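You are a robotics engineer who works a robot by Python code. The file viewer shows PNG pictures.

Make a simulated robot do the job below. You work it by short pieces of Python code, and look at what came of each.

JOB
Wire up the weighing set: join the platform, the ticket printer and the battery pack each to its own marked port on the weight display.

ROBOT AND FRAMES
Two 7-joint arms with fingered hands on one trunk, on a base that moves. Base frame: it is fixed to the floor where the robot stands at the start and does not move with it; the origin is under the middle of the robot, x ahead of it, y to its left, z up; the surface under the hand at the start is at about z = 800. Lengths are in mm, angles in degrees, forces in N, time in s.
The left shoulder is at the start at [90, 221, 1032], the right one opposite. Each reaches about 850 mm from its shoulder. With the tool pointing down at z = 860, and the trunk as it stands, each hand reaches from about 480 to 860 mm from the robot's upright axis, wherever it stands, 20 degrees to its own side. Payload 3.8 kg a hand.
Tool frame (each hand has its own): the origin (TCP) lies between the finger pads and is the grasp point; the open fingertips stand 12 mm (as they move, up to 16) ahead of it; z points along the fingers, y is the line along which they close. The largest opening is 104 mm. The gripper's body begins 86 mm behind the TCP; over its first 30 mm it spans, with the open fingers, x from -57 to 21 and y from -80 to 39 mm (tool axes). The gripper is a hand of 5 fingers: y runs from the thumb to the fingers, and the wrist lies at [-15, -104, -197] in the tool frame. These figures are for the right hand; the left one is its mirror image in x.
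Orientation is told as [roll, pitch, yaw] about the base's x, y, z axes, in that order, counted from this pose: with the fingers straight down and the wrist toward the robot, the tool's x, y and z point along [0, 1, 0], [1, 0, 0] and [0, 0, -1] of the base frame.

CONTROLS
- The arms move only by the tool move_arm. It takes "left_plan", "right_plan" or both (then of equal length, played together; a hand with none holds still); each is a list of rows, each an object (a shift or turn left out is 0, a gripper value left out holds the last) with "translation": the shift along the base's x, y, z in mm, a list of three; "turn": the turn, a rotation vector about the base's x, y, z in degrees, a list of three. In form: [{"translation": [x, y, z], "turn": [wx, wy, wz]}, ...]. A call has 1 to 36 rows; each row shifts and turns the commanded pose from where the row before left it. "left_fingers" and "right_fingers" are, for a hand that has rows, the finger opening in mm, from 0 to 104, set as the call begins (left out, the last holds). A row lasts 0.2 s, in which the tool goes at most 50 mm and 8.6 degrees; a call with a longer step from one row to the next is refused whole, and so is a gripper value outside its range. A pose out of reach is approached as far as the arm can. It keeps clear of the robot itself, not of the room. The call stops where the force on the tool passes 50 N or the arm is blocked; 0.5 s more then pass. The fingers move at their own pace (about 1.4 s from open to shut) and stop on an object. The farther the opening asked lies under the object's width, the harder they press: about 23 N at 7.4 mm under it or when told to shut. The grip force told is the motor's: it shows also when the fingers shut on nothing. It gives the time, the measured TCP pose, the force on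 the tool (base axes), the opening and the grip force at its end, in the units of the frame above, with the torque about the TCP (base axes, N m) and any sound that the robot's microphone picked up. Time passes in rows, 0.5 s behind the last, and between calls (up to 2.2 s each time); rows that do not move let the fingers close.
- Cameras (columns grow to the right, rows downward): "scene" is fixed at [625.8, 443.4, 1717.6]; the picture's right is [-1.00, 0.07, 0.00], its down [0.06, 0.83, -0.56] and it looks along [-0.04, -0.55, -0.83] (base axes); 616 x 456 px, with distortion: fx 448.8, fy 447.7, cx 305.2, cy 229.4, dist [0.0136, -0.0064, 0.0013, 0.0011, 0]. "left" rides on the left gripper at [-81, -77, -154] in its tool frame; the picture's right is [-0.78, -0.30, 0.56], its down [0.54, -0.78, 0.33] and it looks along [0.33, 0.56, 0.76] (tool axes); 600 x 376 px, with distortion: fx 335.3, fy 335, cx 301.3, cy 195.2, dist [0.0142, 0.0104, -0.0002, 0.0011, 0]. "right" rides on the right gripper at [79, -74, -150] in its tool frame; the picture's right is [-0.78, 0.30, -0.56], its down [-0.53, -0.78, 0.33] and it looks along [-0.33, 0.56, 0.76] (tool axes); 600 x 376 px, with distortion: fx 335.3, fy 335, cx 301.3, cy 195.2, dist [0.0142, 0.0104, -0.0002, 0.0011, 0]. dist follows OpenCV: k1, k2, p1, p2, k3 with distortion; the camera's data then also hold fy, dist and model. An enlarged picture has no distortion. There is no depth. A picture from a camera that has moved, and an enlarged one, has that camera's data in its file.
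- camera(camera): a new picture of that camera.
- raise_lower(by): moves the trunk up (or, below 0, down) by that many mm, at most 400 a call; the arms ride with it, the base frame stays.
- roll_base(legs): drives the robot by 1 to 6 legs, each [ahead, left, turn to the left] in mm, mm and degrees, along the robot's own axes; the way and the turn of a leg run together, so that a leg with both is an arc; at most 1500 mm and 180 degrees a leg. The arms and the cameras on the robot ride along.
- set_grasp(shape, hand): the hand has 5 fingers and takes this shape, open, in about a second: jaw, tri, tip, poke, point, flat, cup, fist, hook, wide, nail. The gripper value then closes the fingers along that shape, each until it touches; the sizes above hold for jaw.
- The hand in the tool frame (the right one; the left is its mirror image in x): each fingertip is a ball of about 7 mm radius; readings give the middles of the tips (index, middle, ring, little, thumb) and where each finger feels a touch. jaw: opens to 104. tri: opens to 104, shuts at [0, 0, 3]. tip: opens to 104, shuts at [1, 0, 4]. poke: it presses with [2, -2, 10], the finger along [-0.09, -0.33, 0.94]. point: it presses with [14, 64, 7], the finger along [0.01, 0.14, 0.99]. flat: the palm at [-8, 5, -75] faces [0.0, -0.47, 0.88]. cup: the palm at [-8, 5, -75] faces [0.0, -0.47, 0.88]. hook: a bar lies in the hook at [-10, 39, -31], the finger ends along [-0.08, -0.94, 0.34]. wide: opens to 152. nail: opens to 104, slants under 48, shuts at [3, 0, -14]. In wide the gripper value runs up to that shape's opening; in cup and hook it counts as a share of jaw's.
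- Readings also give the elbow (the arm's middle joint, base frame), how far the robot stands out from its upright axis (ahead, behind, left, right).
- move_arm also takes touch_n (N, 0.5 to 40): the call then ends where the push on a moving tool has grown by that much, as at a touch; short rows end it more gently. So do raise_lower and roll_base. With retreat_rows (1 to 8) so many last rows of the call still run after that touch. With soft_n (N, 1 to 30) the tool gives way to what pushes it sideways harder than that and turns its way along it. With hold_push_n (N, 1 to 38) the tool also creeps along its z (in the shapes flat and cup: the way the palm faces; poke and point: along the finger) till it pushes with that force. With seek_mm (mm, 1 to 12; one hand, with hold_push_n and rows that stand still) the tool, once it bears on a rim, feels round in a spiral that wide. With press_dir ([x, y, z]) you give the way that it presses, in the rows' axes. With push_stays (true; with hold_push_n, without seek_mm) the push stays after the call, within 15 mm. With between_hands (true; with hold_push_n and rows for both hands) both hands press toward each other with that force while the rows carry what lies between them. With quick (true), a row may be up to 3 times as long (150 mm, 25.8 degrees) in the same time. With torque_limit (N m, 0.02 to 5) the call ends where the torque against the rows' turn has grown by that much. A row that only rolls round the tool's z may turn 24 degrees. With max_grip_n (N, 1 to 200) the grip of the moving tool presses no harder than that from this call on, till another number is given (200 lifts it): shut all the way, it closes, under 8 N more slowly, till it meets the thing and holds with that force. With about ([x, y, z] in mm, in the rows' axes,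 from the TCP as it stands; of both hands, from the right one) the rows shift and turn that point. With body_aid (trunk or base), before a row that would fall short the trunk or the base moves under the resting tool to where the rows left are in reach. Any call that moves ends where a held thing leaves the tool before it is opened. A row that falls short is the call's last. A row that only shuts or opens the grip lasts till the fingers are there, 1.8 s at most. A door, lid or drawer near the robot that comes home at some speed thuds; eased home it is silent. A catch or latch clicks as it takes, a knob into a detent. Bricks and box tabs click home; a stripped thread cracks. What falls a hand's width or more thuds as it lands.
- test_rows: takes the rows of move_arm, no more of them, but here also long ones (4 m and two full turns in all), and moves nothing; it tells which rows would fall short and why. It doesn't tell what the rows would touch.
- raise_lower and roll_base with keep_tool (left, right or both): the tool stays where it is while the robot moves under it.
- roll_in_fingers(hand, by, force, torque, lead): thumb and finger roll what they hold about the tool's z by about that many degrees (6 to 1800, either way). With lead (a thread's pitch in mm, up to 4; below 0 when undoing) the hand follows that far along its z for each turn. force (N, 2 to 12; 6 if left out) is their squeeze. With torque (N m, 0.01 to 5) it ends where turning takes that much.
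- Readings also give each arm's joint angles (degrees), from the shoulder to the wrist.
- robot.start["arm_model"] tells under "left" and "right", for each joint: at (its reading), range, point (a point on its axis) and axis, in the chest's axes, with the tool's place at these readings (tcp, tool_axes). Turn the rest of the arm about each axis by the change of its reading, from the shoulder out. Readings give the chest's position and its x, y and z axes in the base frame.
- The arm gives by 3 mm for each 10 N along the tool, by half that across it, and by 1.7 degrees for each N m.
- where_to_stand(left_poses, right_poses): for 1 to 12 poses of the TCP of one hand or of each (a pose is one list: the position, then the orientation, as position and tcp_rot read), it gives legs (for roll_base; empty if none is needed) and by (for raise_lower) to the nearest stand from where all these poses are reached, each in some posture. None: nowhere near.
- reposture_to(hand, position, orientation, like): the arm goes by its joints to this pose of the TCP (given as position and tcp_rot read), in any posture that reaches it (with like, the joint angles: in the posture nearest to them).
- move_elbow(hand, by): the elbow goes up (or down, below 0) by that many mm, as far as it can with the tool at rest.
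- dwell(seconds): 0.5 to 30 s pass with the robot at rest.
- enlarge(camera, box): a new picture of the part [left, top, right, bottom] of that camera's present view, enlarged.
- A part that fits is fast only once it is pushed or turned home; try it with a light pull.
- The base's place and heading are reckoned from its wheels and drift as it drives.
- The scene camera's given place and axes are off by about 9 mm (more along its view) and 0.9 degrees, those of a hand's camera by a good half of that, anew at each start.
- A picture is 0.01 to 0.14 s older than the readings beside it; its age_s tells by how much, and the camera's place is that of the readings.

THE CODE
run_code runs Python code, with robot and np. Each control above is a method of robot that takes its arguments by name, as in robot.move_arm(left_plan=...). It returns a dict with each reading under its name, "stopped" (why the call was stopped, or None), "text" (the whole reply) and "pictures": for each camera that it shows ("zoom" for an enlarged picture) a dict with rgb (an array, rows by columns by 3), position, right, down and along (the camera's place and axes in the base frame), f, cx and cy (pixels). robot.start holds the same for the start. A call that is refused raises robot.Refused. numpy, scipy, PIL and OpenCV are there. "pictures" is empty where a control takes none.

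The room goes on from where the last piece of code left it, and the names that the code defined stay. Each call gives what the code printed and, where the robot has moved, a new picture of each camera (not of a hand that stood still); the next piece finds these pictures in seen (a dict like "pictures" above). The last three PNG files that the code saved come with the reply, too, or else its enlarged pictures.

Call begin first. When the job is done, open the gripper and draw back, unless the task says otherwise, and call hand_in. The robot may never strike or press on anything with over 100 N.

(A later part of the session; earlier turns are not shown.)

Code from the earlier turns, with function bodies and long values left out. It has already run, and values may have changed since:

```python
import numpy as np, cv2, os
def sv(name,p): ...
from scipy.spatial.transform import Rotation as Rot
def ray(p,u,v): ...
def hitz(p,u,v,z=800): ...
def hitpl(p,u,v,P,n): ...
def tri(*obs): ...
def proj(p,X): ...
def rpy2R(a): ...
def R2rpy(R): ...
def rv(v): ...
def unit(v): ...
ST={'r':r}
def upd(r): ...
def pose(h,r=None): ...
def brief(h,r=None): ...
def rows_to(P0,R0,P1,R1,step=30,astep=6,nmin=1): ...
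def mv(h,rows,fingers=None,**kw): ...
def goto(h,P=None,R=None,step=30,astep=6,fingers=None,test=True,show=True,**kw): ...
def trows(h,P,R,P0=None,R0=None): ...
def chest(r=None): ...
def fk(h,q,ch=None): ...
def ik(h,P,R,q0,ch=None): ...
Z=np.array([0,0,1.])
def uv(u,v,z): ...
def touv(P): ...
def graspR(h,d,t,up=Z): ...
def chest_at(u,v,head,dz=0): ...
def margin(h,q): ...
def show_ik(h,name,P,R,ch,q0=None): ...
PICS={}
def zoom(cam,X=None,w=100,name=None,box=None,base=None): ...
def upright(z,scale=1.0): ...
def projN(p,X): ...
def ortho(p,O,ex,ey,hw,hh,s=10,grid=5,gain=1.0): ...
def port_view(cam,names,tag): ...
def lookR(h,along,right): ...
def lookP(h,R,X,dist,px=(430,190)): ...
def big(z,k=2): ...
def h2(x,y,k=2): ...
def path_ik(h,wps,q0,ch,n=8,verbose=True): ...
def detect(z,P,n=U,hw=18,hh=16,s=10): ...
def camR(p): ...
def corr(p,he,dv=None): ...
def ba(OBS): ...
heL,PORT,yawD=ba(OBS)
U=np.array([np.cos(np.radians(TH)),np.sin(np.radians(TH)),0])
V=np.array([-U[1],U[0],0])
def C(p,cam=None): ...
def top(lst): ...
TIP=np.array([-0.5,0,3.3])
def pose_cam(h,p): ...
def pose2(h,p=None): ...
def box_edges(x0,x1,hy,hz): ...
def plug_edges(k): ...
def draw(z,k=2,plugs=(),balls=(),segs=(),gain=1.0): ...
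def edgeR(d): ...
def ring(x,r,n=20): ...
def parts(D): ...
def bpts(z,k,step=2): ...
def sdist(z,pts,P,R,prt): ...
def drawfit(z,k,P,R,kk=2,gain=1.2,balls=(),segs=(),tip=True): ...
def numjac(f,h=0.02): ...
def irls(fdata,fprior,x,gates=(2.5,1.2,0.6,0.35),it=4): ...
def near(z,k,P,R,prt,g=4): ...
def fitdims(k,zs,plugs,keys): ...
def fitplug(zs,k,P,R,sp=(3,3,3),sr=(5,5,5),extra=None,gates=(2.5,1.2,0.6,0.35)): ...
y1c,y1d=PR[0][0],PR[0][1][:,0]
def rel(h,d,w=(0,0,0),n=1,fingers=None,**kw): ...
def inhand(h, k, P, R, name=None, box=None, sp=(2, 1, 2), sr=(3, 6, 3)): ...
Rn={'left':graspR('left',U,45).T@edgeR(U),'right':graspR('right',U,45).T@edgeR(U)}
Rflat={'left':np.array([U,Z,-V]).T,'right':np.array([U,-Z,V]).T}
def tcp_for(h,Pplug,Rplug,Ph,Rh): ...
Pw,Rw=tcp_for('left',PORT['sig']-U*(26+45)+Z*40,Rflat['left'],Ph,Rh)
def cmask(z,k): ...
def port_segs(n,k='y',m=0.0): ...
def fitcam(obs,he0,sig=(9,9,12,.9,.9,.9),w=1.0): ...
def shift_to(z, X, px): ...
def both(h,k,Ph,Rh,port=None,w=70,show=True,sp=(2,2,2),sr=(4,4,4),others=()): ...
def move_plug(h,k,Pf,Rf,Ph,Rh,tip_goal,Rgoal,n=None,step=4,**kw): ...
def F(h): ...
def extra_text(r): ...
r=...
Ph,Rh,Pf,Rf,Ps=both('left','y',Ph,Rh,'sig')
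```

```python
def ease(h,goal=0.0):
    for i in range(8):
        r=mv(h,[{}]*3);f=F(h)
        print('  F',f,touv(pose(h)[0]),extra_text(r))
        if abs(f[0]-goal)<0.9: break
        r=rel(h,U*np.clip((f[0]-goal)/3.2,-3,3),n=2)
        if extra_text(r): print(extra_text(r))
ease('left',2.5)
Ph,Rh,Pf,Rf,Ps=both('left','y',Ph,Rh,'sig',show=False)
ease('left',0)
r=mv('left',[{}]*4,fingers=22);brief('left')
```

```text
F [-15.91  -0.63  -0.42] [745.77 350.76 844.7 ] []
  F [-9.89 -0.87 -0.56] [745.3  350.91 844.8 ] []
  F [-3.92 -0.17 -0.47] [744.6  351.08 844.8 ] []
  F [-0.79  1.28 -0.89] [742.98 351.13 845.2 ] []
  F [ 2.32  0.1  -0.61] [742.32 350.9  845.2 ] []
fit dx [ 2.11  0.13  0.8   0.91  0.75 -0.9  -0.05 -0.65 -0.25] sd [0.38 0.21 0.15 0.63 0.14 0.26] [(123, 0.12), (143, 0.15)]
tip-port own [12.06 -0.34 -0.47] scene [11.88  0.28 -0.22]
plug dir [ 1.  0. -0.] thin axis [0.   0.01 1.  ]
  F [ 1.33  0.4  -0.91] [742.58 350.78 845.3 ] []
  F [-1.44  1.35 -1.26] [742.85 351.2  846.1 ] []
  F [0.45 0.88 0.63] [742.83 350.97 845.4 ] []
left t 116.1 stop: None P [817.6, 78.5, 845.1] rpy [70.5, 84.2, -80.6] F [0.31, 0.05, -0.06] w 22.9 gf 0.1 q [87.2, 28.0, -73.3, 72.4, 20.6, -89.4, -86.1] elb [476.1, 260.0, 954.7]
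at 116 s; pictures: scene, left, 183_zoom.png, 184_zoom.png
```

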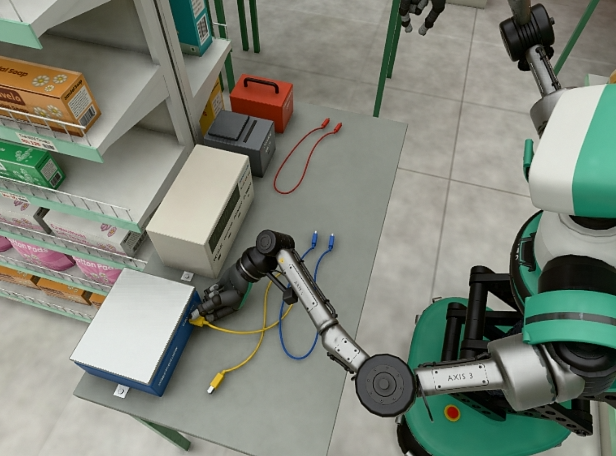

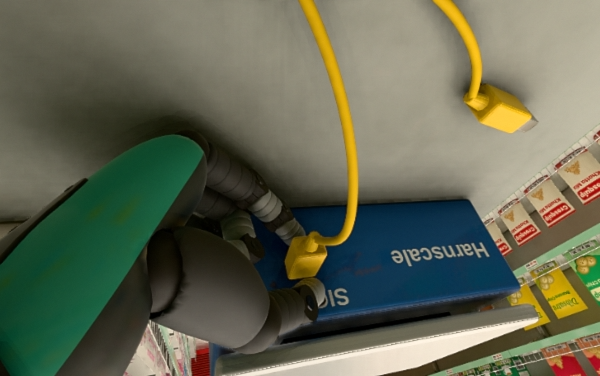

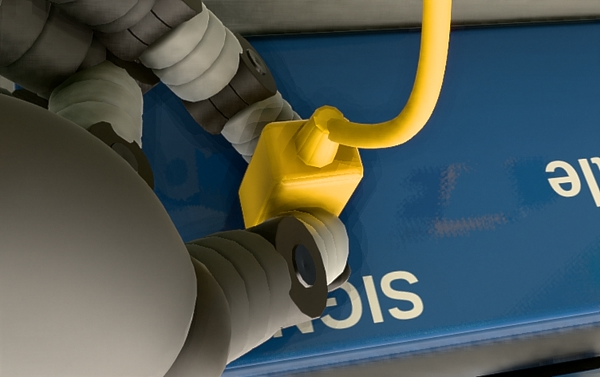

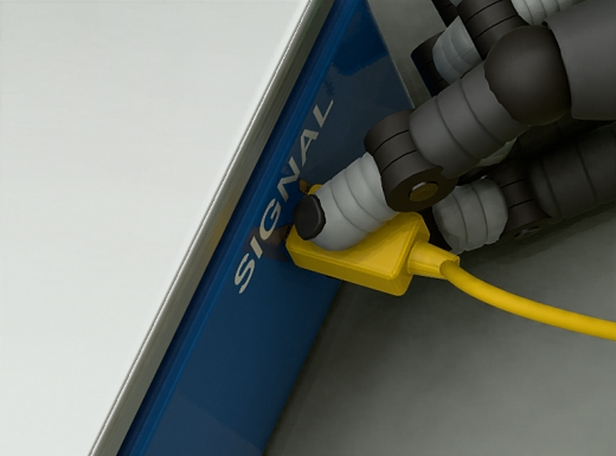

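```python
r=rel('left',-V*28-U*12+Z*1,n=8,touch_n=4);brief('left')
r=rel('left',Z*70-U*20,n=6)
Rg=graspR('left',y1d,45);Pg=y1c-Rg@TIP
r=goto('left',Pg+Z*90,Rg,fingers=28,show=False)
r=goto('left',Pg+Z*35,Rg)
z=zoom('left',box=[260,180,420,320],name='g4');G=C(z)
Pf,Rf=fitplug([G],'y',y1c,edgeR(y1d),sp=(3,3,1),sr=(.3,.3,5));print(touv(Pf),touv(Rf[:,0]));sv('a.png',drawfit(G,'y',Pf,Rf))
```

```text
left t 118.2 stop: None P [798.0, 56.1, 846.5] rpy [70.6, 84.2, -80.5] F [-0.5, 0.0, 0.4] w 22.5 gf 0.0 q [87.0, 25.8, -73.5, 74.2, 20.0, -92.8, -84.3] elb [474.0, 247.2, 952.2]
left t 124.5 stop: None P [770.8, 196.3, 847.4] rpy [45.1, 0.1, -34.6] F [-0.6, -0.5, 0.9] w 24.4 gf 0.0 q [58.1, 50.2, -35.1, 103.3, 15.3, -81.1, 0.7] elb [412.6, 391.9, 905.4]
   err [-1.45  2.33  0.72] rot 0.24
fit dx [-0.53 -2.55 -0.41  0.06  0.09 -0.25] sd [0.53 0.25 0.26 0.27 0.22 0.24] [(155, 0.1)]
[663.72 444.86 808.58] [ 0.26  0.97 -0.  ]
at 125 s; pictures: scene, left, a.png
```

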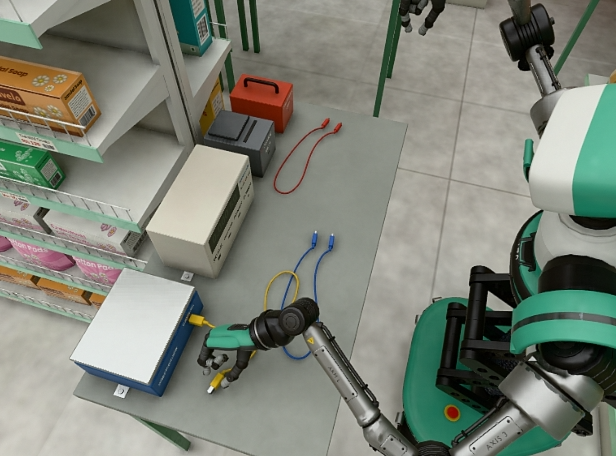

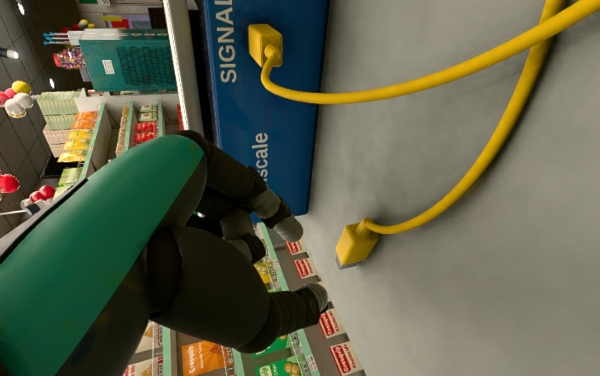

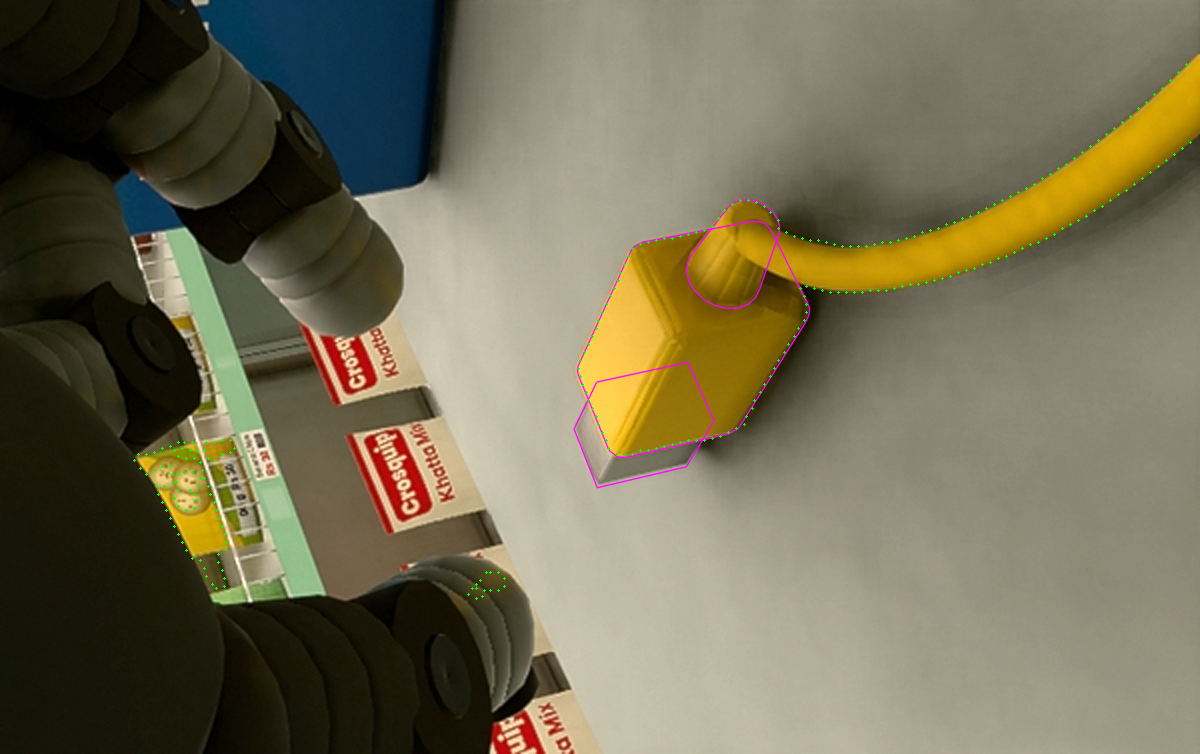

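```python
def descend(h,k,Pf,Rf,zpic,fwd=0.5,dz=0.8,t=45,w=None):
    Pt,Rt=pose_cam(h,zpic);tip=TIP*[1 if h=='left' else -1,1,1]
    Rg=graspR(h,Rf[:,0]*[1,1,0],t);Pg=Pf+Rf[:,0]*fwd+Z*dz-Rg@tip
    d=Pg-Pt;wv=Rot.from_matrix(Rg@Rt.T).as_rotvec(degrees=True);print('descend',touv(d),wv)
    r=rel(h,[d[0],d[1],-8],wv,max(2,int(np.linalg.norm(wv)/5)+1,int(np.linalg.norm(d[:2])/10)+1),fingers=w)
    r=rel(h,[0,0,d[2]+8],n=10,touch_n=2);brief(h)
    z=zoom(h,box=[235,195,375,325] if h=='left' else [225,195,365,325],name='gr');Pt,Rt=pose_cam(h,z);G=C(z)
    Pf,Rf=fitplug([G],k,Pf,Rf,sp=(1.5,1.5,1),sr=(.3,.3,2));print('tips rel. plug',Rf.T@(Pt+Rt@tip-Pf))
    ft=np.array(ST['r'][h+'_fingertips']);sv('a.png',drawfit(G,k,Pf,Rf,balls=[(Pt+Rt@ft[0],7),(Pt+Rt@ft[4],7)]))
    return Pf,Rf
Pf,Rf=descend('left','y',Pf,Rf,PICS['g4'])
```

```text
descend [  5.07   0.89 -34.87] [-0.12 -0.05 -0.14]
left t 127.7 stop: None P [775.0, 192.4, 810.9] rpy [45.1, 0.1, -34.6] F [-0.5, -0.5, 0.3] w 24.4 gf 0.0 q [55.3, 49.0, -36.4, 100.8, 12.2, -77.2, 2.8] elb [408.9, 389.7, 892.1]
    {'left_touch': [None, None, None, None, [-3.0, -24.3, 12.7]]}
fit dx [-1.27  1.06  1.12 -0.04 -0.06 -0.74] sd [0.63 0.28 0.17 0.27 0.2  0.26] [(154, 0.12)]
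tips rel. plug [-0.55 -1.25 -0.69]
at 128 s; pictures: scene, left, a.png
```

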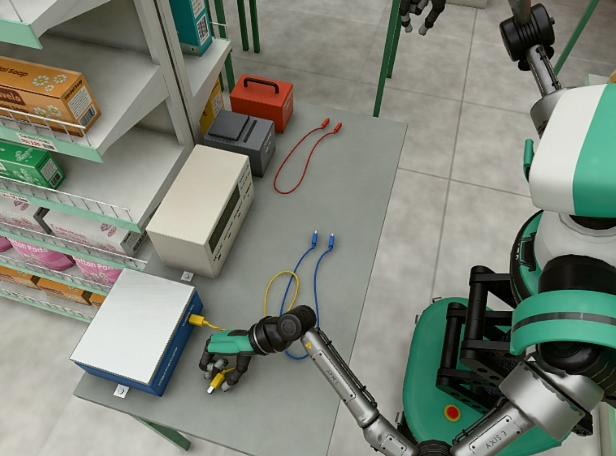

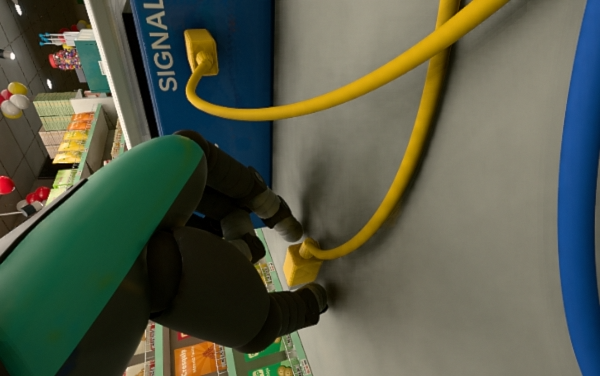

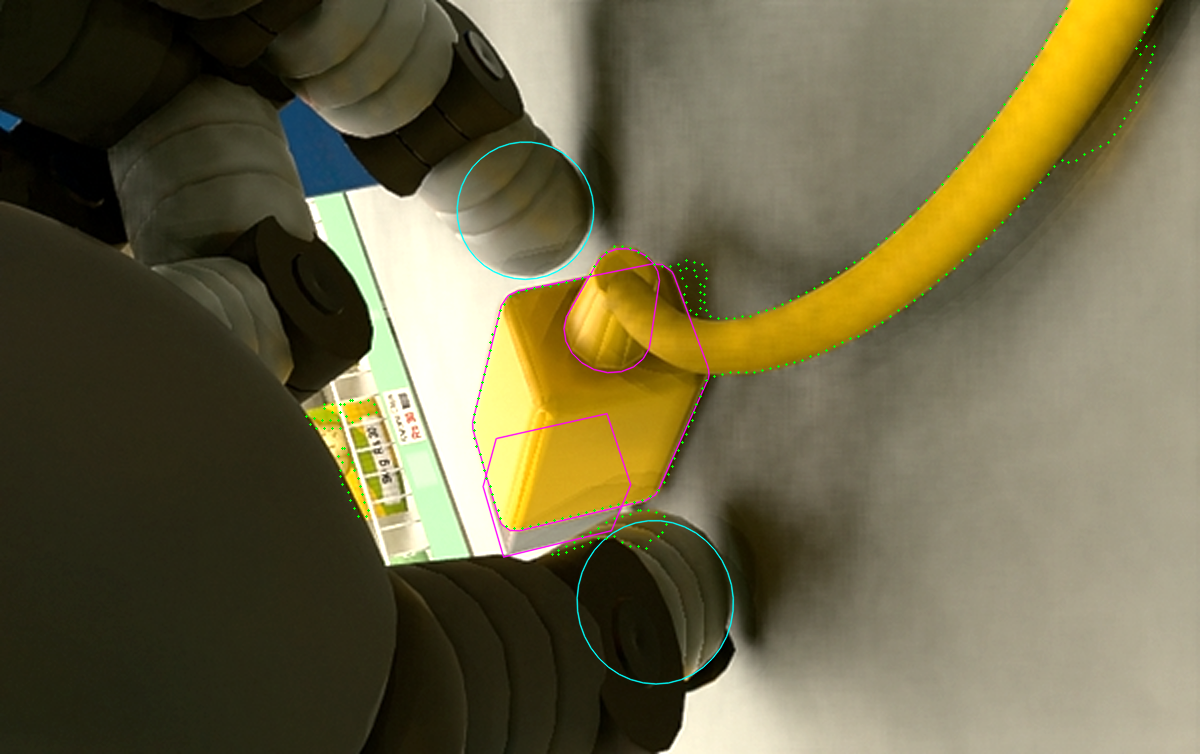

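```python
r=rel('left',Z*1.3+Rf[:,1]*1.0,n=1)
r=mv('left',[{}]*6,fingers=0);brief('left')
r=rel('left',[0,0,40],n=8);brief('left')
Ph,Rh,img=inhand('left','y',TIP,Rn['left']);sv('c.png',img)
print(Ph,Rot.from_matrix(Rn['left'].T@Rh).as_rotvec(degrees=True))
assert 9<r['left_grip_width']<15
r=rel('left',[0,0,60],n=5)
Pw,Rw=tcp_for('left',uv(670,340,910),Rflat['left'],Ph,Rh);r=goto('left',Pw,Rw,step=15,astep=5)
Pw,Rw=tcp_for('left',PORT['scale']-U*(26+40)+Z*40,Rflat['left'],Ph,Rh);print(trows('left',Pw,Rw))
```

```text
left t 130.6 stop: None P [774.1, 192.9, 812.7] rpy [45.1, 0.1, -34.6] F [0.1, -0.12, 0.36] w 4.7 gf 23.2 q [55.3, 49.2, -36.3, 101.1, 12.3, -77.3, 2.8] elb [408.7, 391.2, 894.5]
    {'left_touch': [[-1.4, 4.5, 3.9], None, None, None, [0.3, -7.5, 3.1]]}
left t 132.7 stop: None P [775.9, 193.0, 852.7] rpy [45.1, 0.1, -34.6] F [-0.1, 0.2, -0.3] w 4.7 gf 23.0 q [59.1, 49.0, -34.7, 102.1, 15.2, -81.4, -0.5] elb [414.9, 390.1, 900.1]
    {'left_touch': [[-0.8, 5.0, 3.1], None, None, None, [0.0, -8.4, 3.0]]}
fit dx [ 2.14 -0.16 -0.72  3.78 -0.12 -0.78] sd [0.58 0.29 0.19 0.68 0.27 0.37] [(135, 0.11)]
[0.5  0.16 5.32] [ 3.78 -0.12 -0.78]
Traceback (most recent call last):
  File "code42", line 7, in <module>
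    assert 9<r['left_grip_width']<15
           ^^^^^^^^^^^^^^^^^^^^^^^^^
AssertionError
at 133 s; pictures: scene, left, c.png
```

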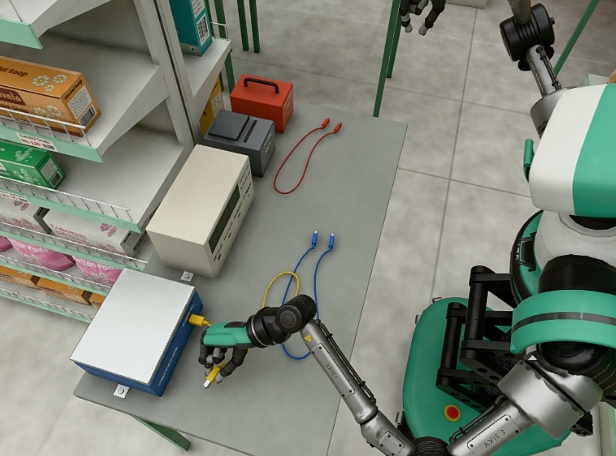

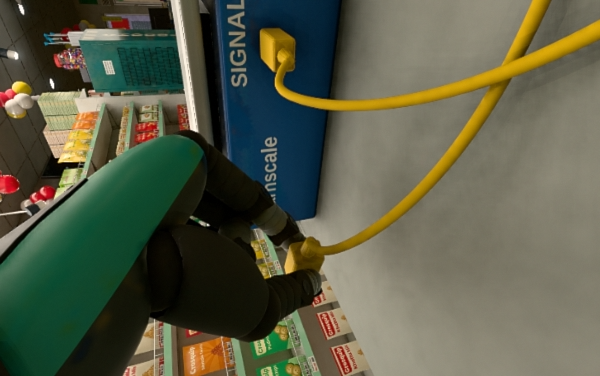

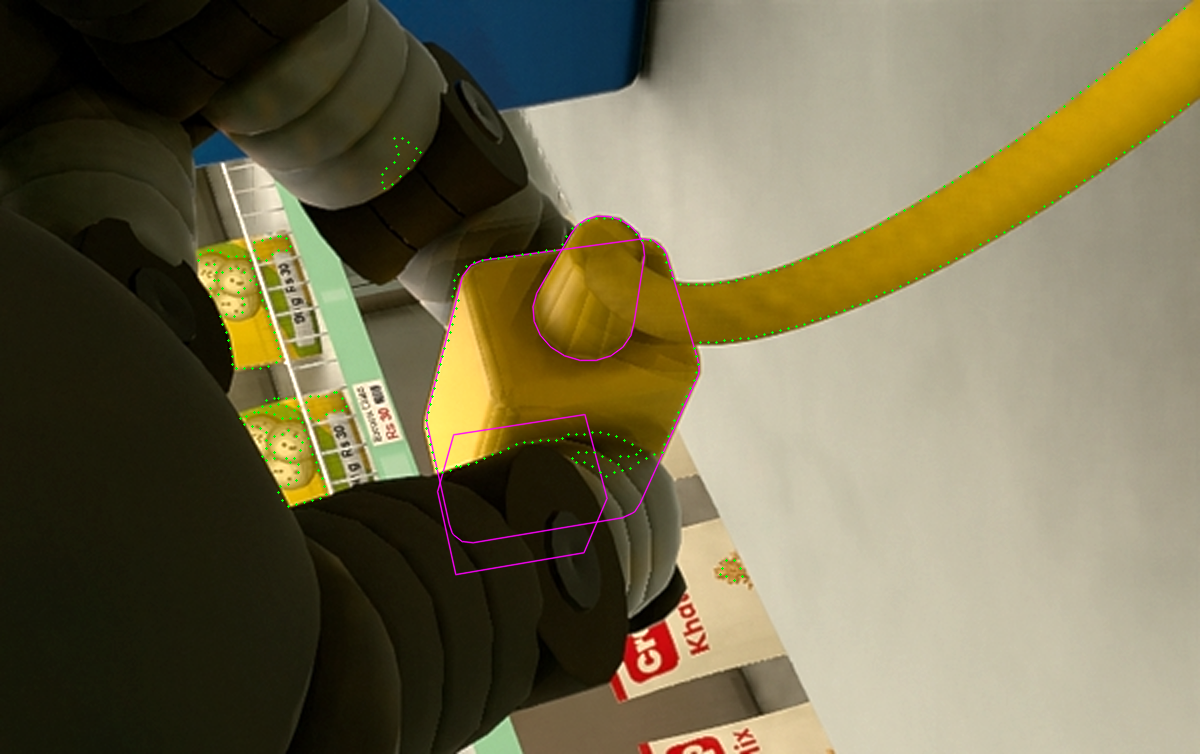

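```python
r=rel('left',[0,0,60],n=5)
Pw,Rw=tcp_for('left',uv(670,340,910),Rflat['left'],Ph,Rh);r=goto('left',Pw,Rw,step=15,astep=5)
Pw,Rw=tcp_for('left',PORT['scale']-U*(26+40)+Z*40,Rflat['left'],Ph,Rh);print(trows('left',Pw,Rw))
r=goto('left',Pw,Rw,step=10,astep=5)
Ph,Rh,Pf,Rf,Ps=both('left','y',Ph,Rh,'scale');print(Ph,Rot.from_matrix(Rn['left'].T@Rh).as_rotvec(degrees=True))
```

```text
left t 139.3 stop: None P [742.9, 92.8, 907.9] rpy [56.8, 85.8, -98.0] F [-0.3, 0.4, 0.1] w 4.6 gf 23.1 q [88.0, 38.5, -69.5, 98.4, 25.1, -104.2, -87.7] elb [469.5, 311.9, 969.7]
    {'left_touch': [[-1.0, 5.2, 4.1], None, None, None, [0.1, -7.5, 2.6]]}
   err [ 2.36  1.66 -2.42] rot 0.36
every row is in reach
left fingertips at the last pose, as now bent (base frame): [[714.0, -42.0, 878.0], [662.0, -76.0, 892.0], [662.0, -95.0, 894.0], [662.0, -108.0, 896.0], [714.0, -42.0, 900.0]]
left t 142.8 stop: None P [711.0, -44.5, 884.6] rpy [56.2, 86.4, -98.6] F [-0.5, -0.5, 0.5] w 4.7 gf 22.8 q [89.7, 13.5, -74.1, 78.5, 20.1, -107.1, -82.7] elb [471.1, 185.3, 962.0]
    {'left_touch': [[-0.7, 4.6, 4.3], None, None, None, [0.0, -8.2, 3.3]]}
   err [-0.22 -0.56 -1.54] rot 0.29
fit dx [-1.82  0.56  0.09 -2.94 -0.08  2.27 -0.33 -0.17 -0.1 ] sd [0.41 0.23 0.13 0.68 0.15 0.27] [(127, 0.13), (158, 0.13)]
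tip-port own [-43.17  -2.49  41.7 ] scene [-42.91  -2.22  41.8 ]
plug dir [ 1.   -0.    0.04] thin axis [-0.04  0.05  1.  ]
[-0.7  -0.42  3.95] [ 0.84 -0.25  1.48]
at 143 s; pictures: scene, left, a.png, b.png
```

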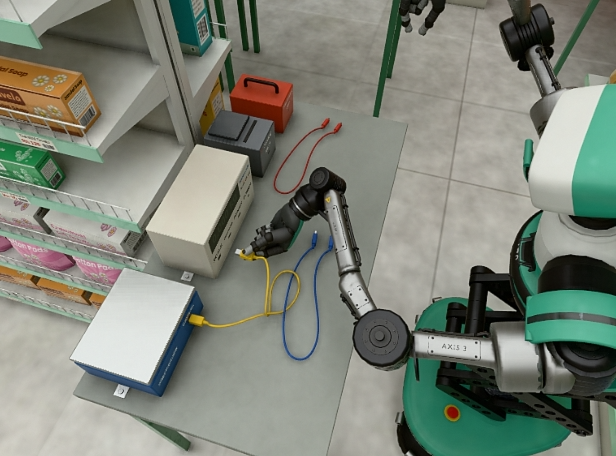

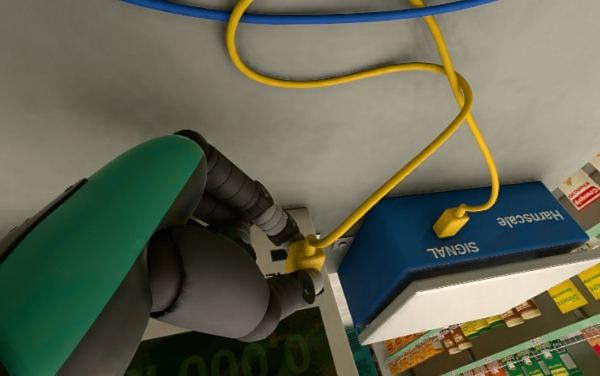

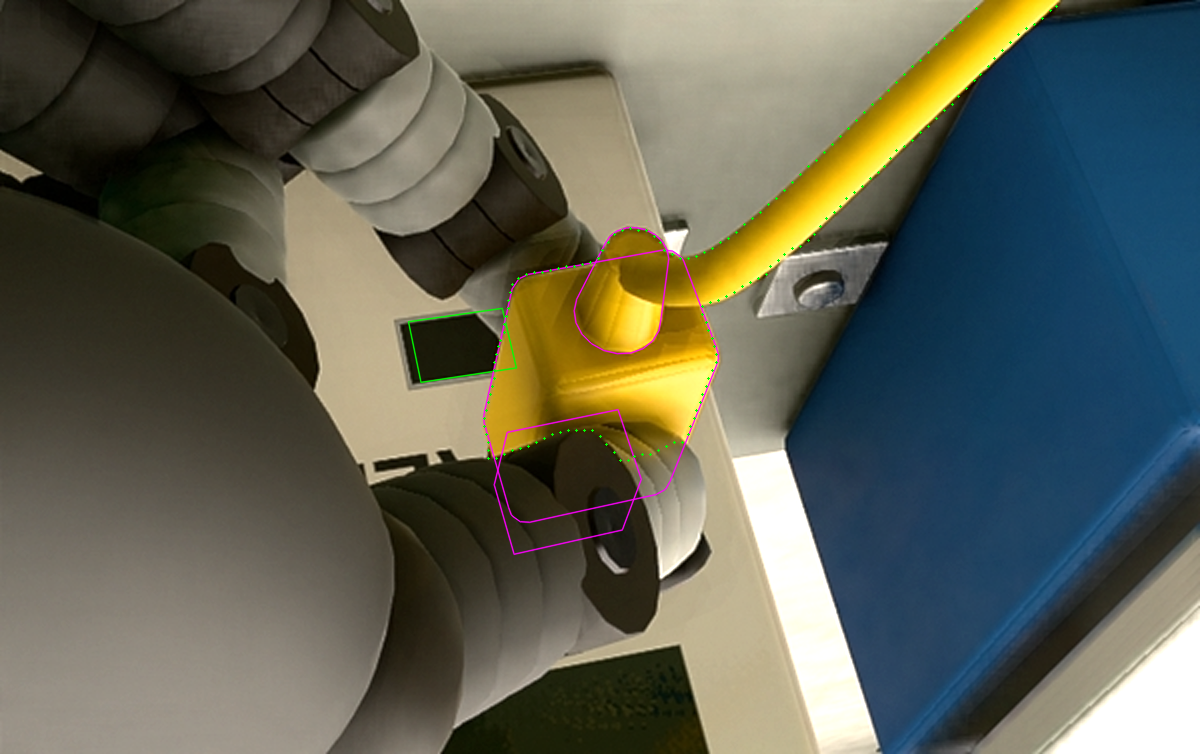

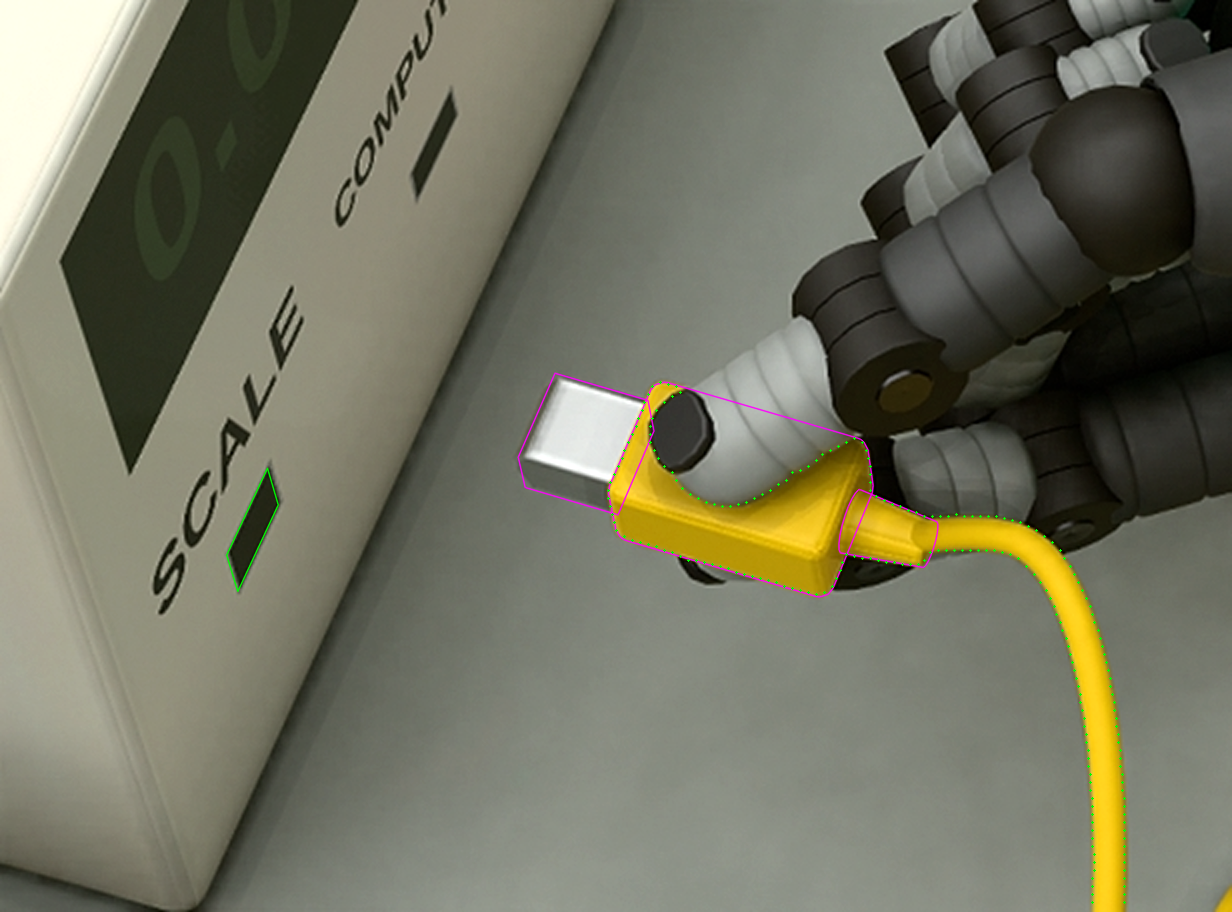

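```python
r=move_plug('left','y',Ps,Rf,Ph,Rh,PORT['scale']-U*7-0.3*Z,Rflat['left'],touch_n=3)
Ph,Rh,Pf,Rf,Ps=both('left','y',Ph,Rh,'scale');print(Ph,Rot.from_matrix(Rn['left'].T@Rh).as_rotvec(degrees=True))
```

```text
move [ 35.9    2.09 -41.19] turn [2.78 2.17 0.33]
left t 146.4 stop: None P [744.6, -53.6, 845.2] rpy [-10.4, 88.6, -165.0] F [0.6, 0.1, -1.0] w 4.7 gf 23.0 q [89.0, 7.7, -76.6, 62.9, 18.5, -98.8, -85.5] elb [460.4, 156.2, 956.0]
    {'left_touch': [[-1.3, 4.9, 3.8], None, None, None, [-0.4, -8.4, 3.2]]}
fit dx [-0.79  0.63  0.32  1.09 -0.08 -0.14 -0.37 -0.69 -0.36] sd [0.41 0.25 0.15 0.66 0.15 0.26] [(124, 0.13), (152, 0.15)]
tip-port own [-6.61 -0.7   1.11] scene [-6.49  0.08  1.48]
plug dir [ 1. -0.  0.] thin axis [-0.   -0.02  1.  ]
[-1.04 -1.02  3.15] [ 1.94 -0.32  1.34]
at 147 s; pictures: scene, left, a.png, b.png
```

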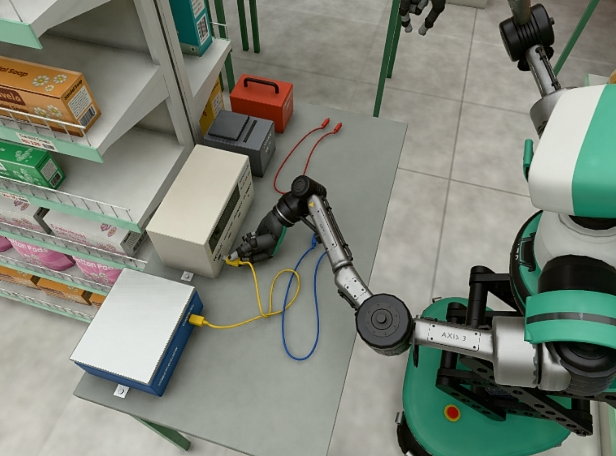

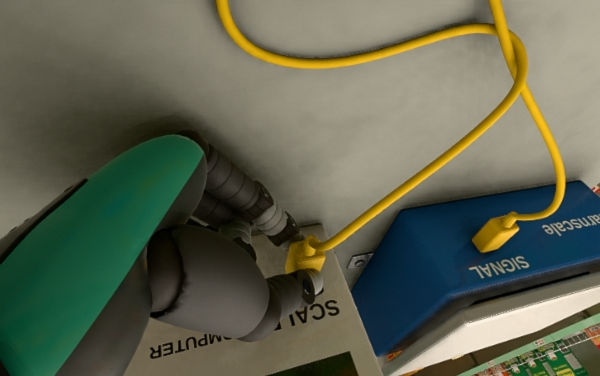

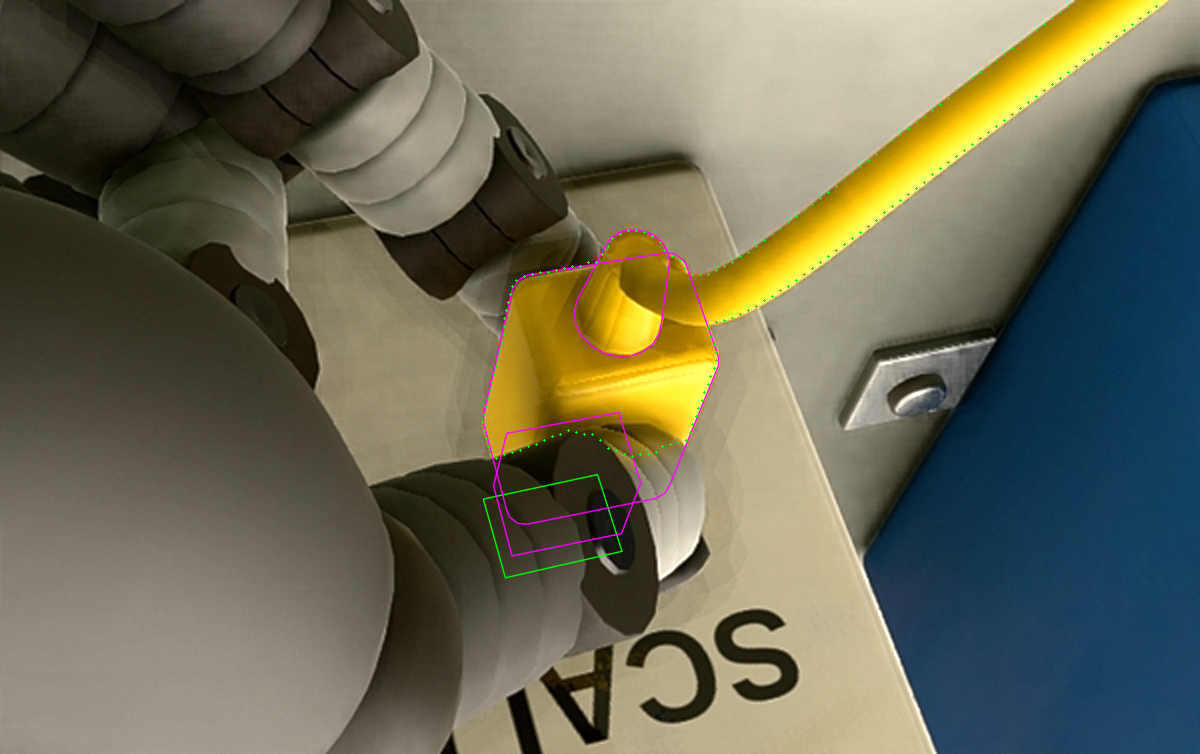

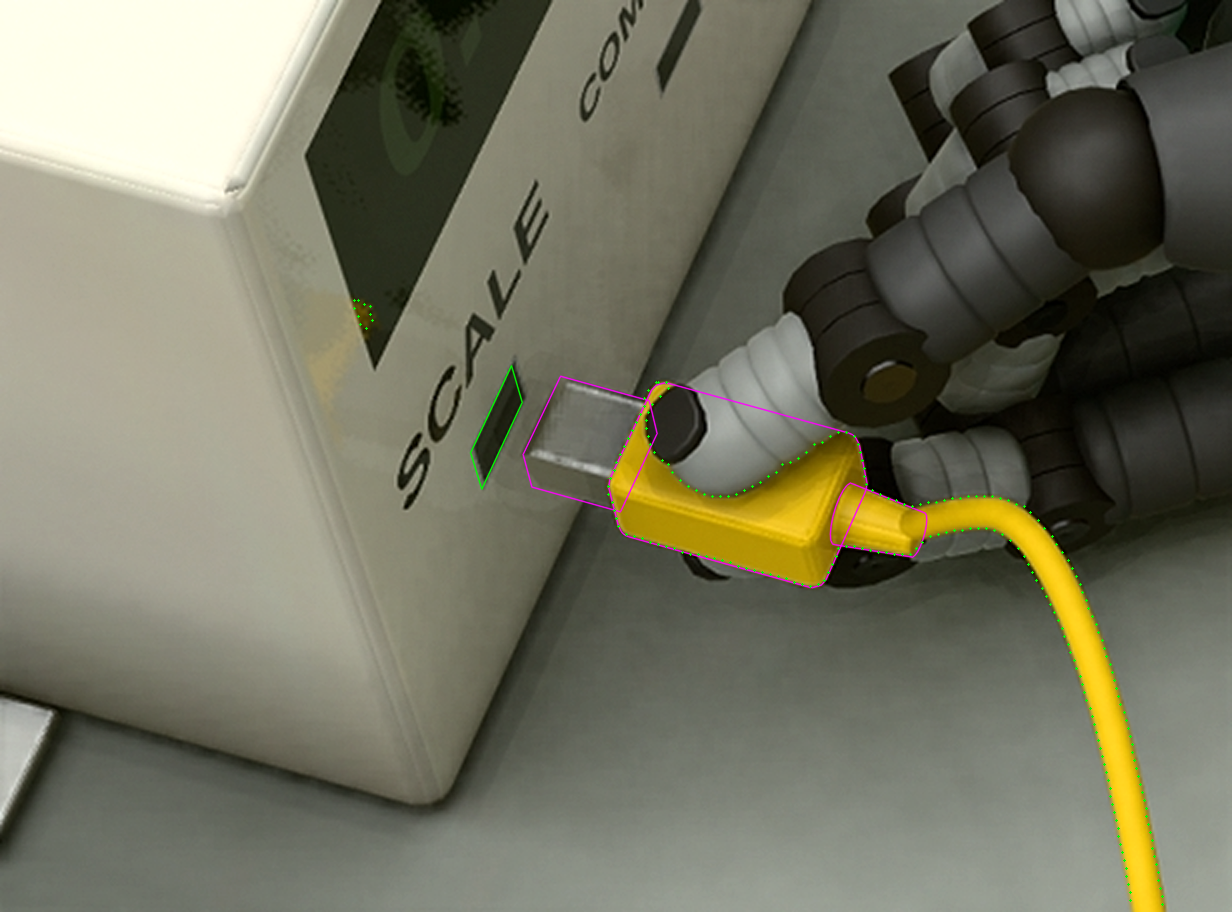

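```python
r=rel('left',-1.3*Z+2*U,n=2)
r=rel('left',U*10,n=12,touch_n=4);brief('left');print(F('left'))
Ph,Rh,Pf,Rf,Ps=both('left','y',Ph,Rh,'scale');print(Ph,Rot.from_matrix(Rn['left'].T@Rh).as_rotvec(degrees=True))
```

```text
left t 150.7 stop: stopped in row 12 (left hand): the force on the tool changed by as much as was asked; the commanded pose now lies on the row's line, as far along as the tool got P [754.5, -58.0, 842.6] rpy [-8.2, 88.6, -162.9] F [-2.4, 0.6, 0.6] w 5.1 gf 22.7 q [89.4, 6.0, -76.5, 58.8, 18.3, -96.4, -86.4] elb [458.1, 148.8, 956.5]
    {'left_touch': [[-0.6, 5.6, 4.7], None, None, None, [-1.1, -8.0, 3.7]]}
[-2.46 -0.25  0.6 ]
fit dx [-0.13 -0.04  0.09 -0.54 -0.9  -0.23 -2.12 -1.1  -0.49] sd [0.42 0.25 0.15 0.66 0.15 0.25] [(124, 0.13), (152, 0.16)]
tip-port own [ 1.92 -1.74 -0.77] scene [ 3.54  0.01 -0.28]
plug dir [ 1.   -0.02 -0.  ] thin axis [ 0.   -0.01  1.  ]
[-1.06 -0.97  2.99] [ 1.41 -1.22  1.09]
at 151 s; pictures: scene, left, a.png, b.png
```

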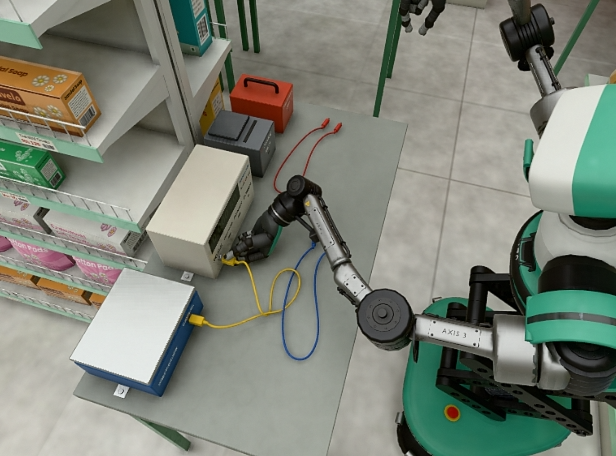

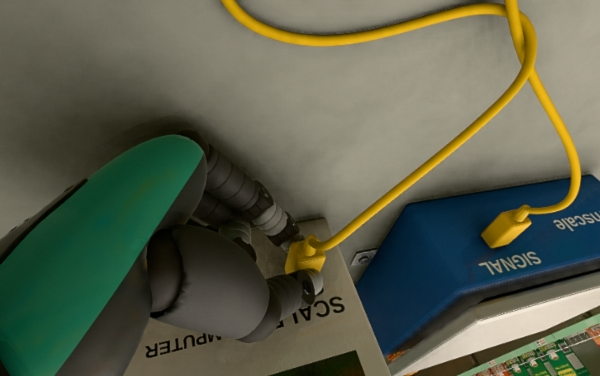

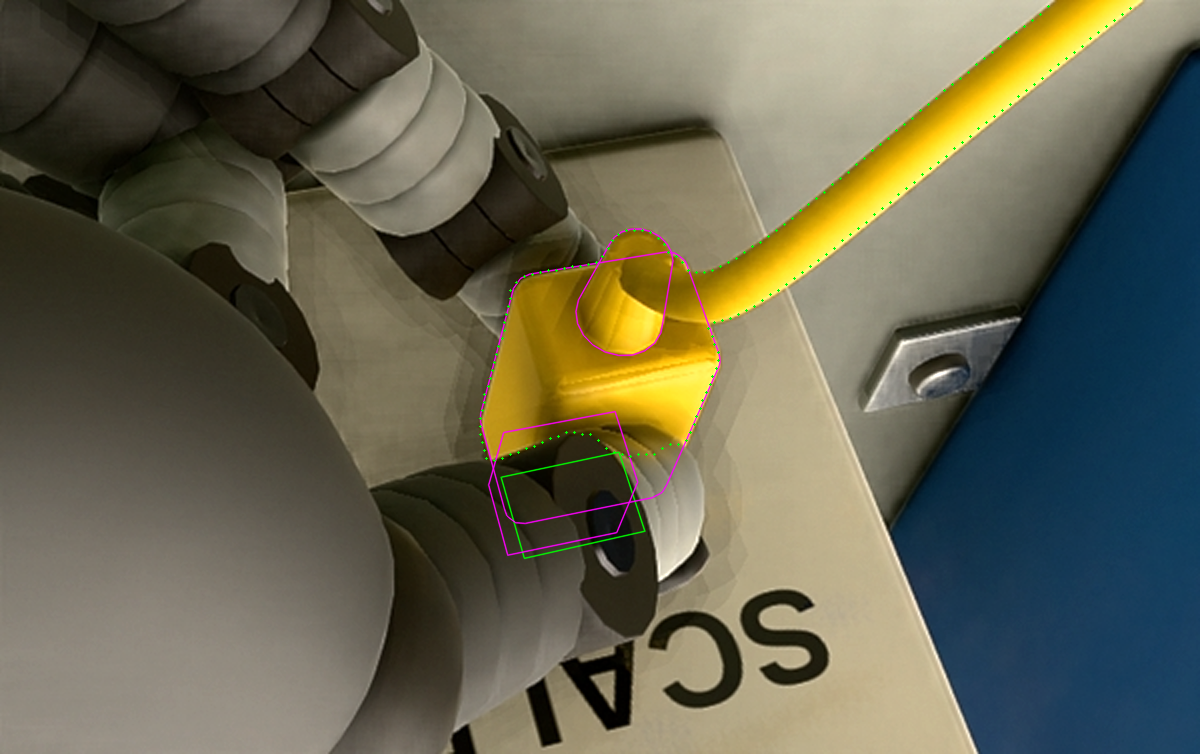

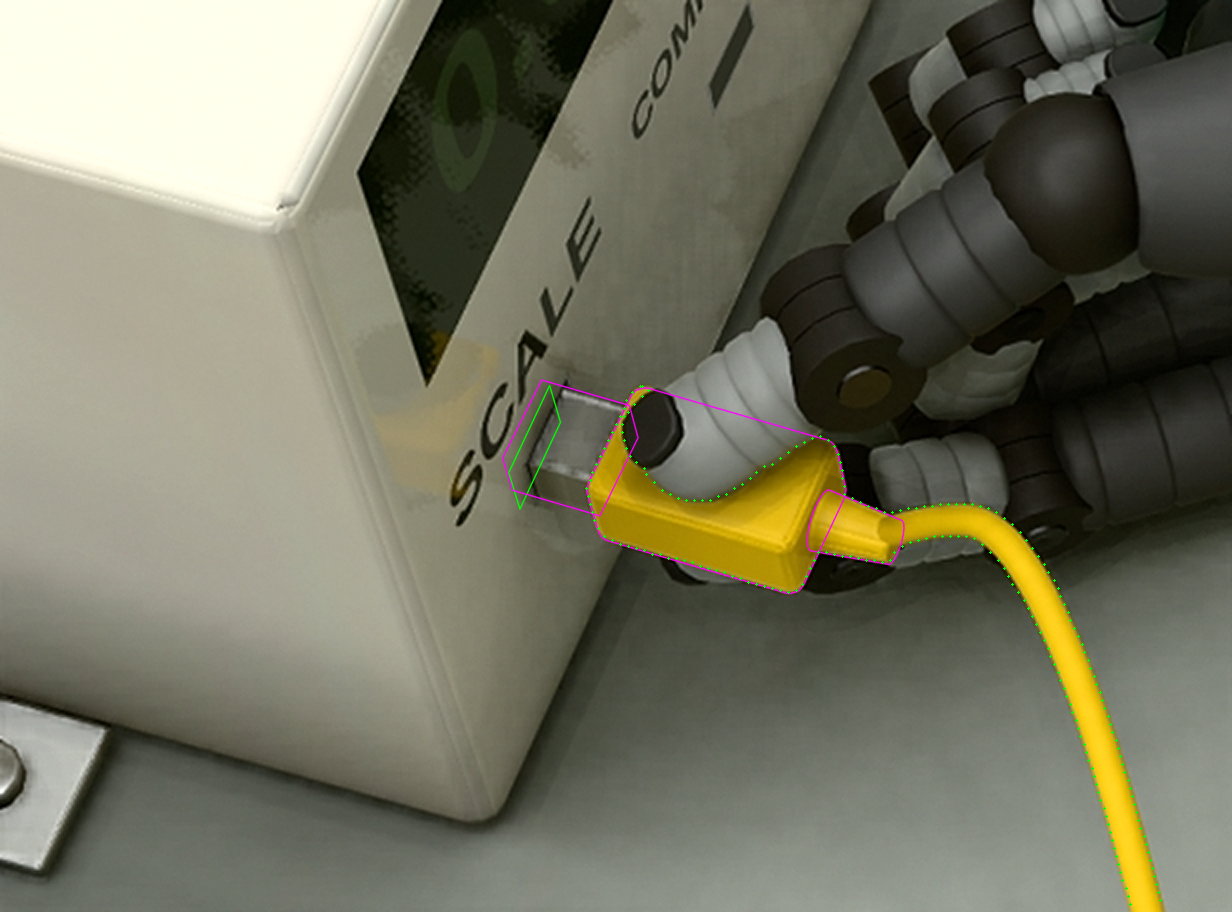

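```python
def push_home(h,maxsteps=10,fmax=19):
    snapped=False
    for i in range(maxsteps):
        f=F(h);lat=np.clip(f[1:]*0.12,-.3,.3)
        r=rel(h,U*2+V*lat[0]+Z*lat[1],n=3,touch_n=9);t=extra_text(r);print(F(h),touv(pose(h)[0]),r[h+'_grasp_force'],t)
        snapped|=any('snap' in s or 'click' in s for s in t)
        if F(h)[0]<-fmax or (snapped and F(h)[0]<-14.5 and not any('snap' in s for s in t)): break
    return snapped
print(push_home('left'))
Ph,Rh,Pf,Rf,Ps=both('left','y',Ph,Rh,'scale');print(Ph,Rot.from_matrix(Rn['left'].T@Rh).as_rotvec(degrees=True))
```

```text
[-3.51 -1.48 -0.6 ] [731.95 201.98 843.1 ] 22.8 []
[-5.81 -0.39  0.2 ] [732.25 202.62 843.8 ] 22.9 []
[-7.45 -0.56 -1.2 ] [734.3  201.66 843.5 ] 23.3 []
[-9.65  0.24 -0.5 ] [735.54 201.47 843.5 ] 23.4 []
[-11.83   0.1   -1.4 ] [736.5  201.17 843.1 ] 23.0 []
[-9.25  0.6  -1.2 ] [738.28 201.82 844.5 ] 23.4 ['heard: snap']
[-10.57  -1.04  -2.2 ] [740.03 201.7  842.8 ] 23.3 []
[-11.99  -1.23  -0.2 ] [740.41 201.52 842.6 ] 23.1 []
[-16.59  -0.55  -1.8 ] [740.49 201.01 843.3 ] 23.3 []
True
fit dx [-2.48  0.28  0.15  0.54  0.41 -0.7  -1.75 -0.2  -0.34] sd [0.43 0.26 0.16 0.68 0.16 0.26] [(120, 0.17), (115, 0.17)]
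tip-port own [11.13 -1.36 -1.67] scene [12.71 -0.58 -1.33]
plug dir [ 1.   -0.   -0.02] thin axis [ 0.02 -0.02  1.  ]
[-2.75 -1.21  1.16] [ 1.95 -0.8   0.4 ]
at 159 s; pictures: scene, left, a.png, b.png
```

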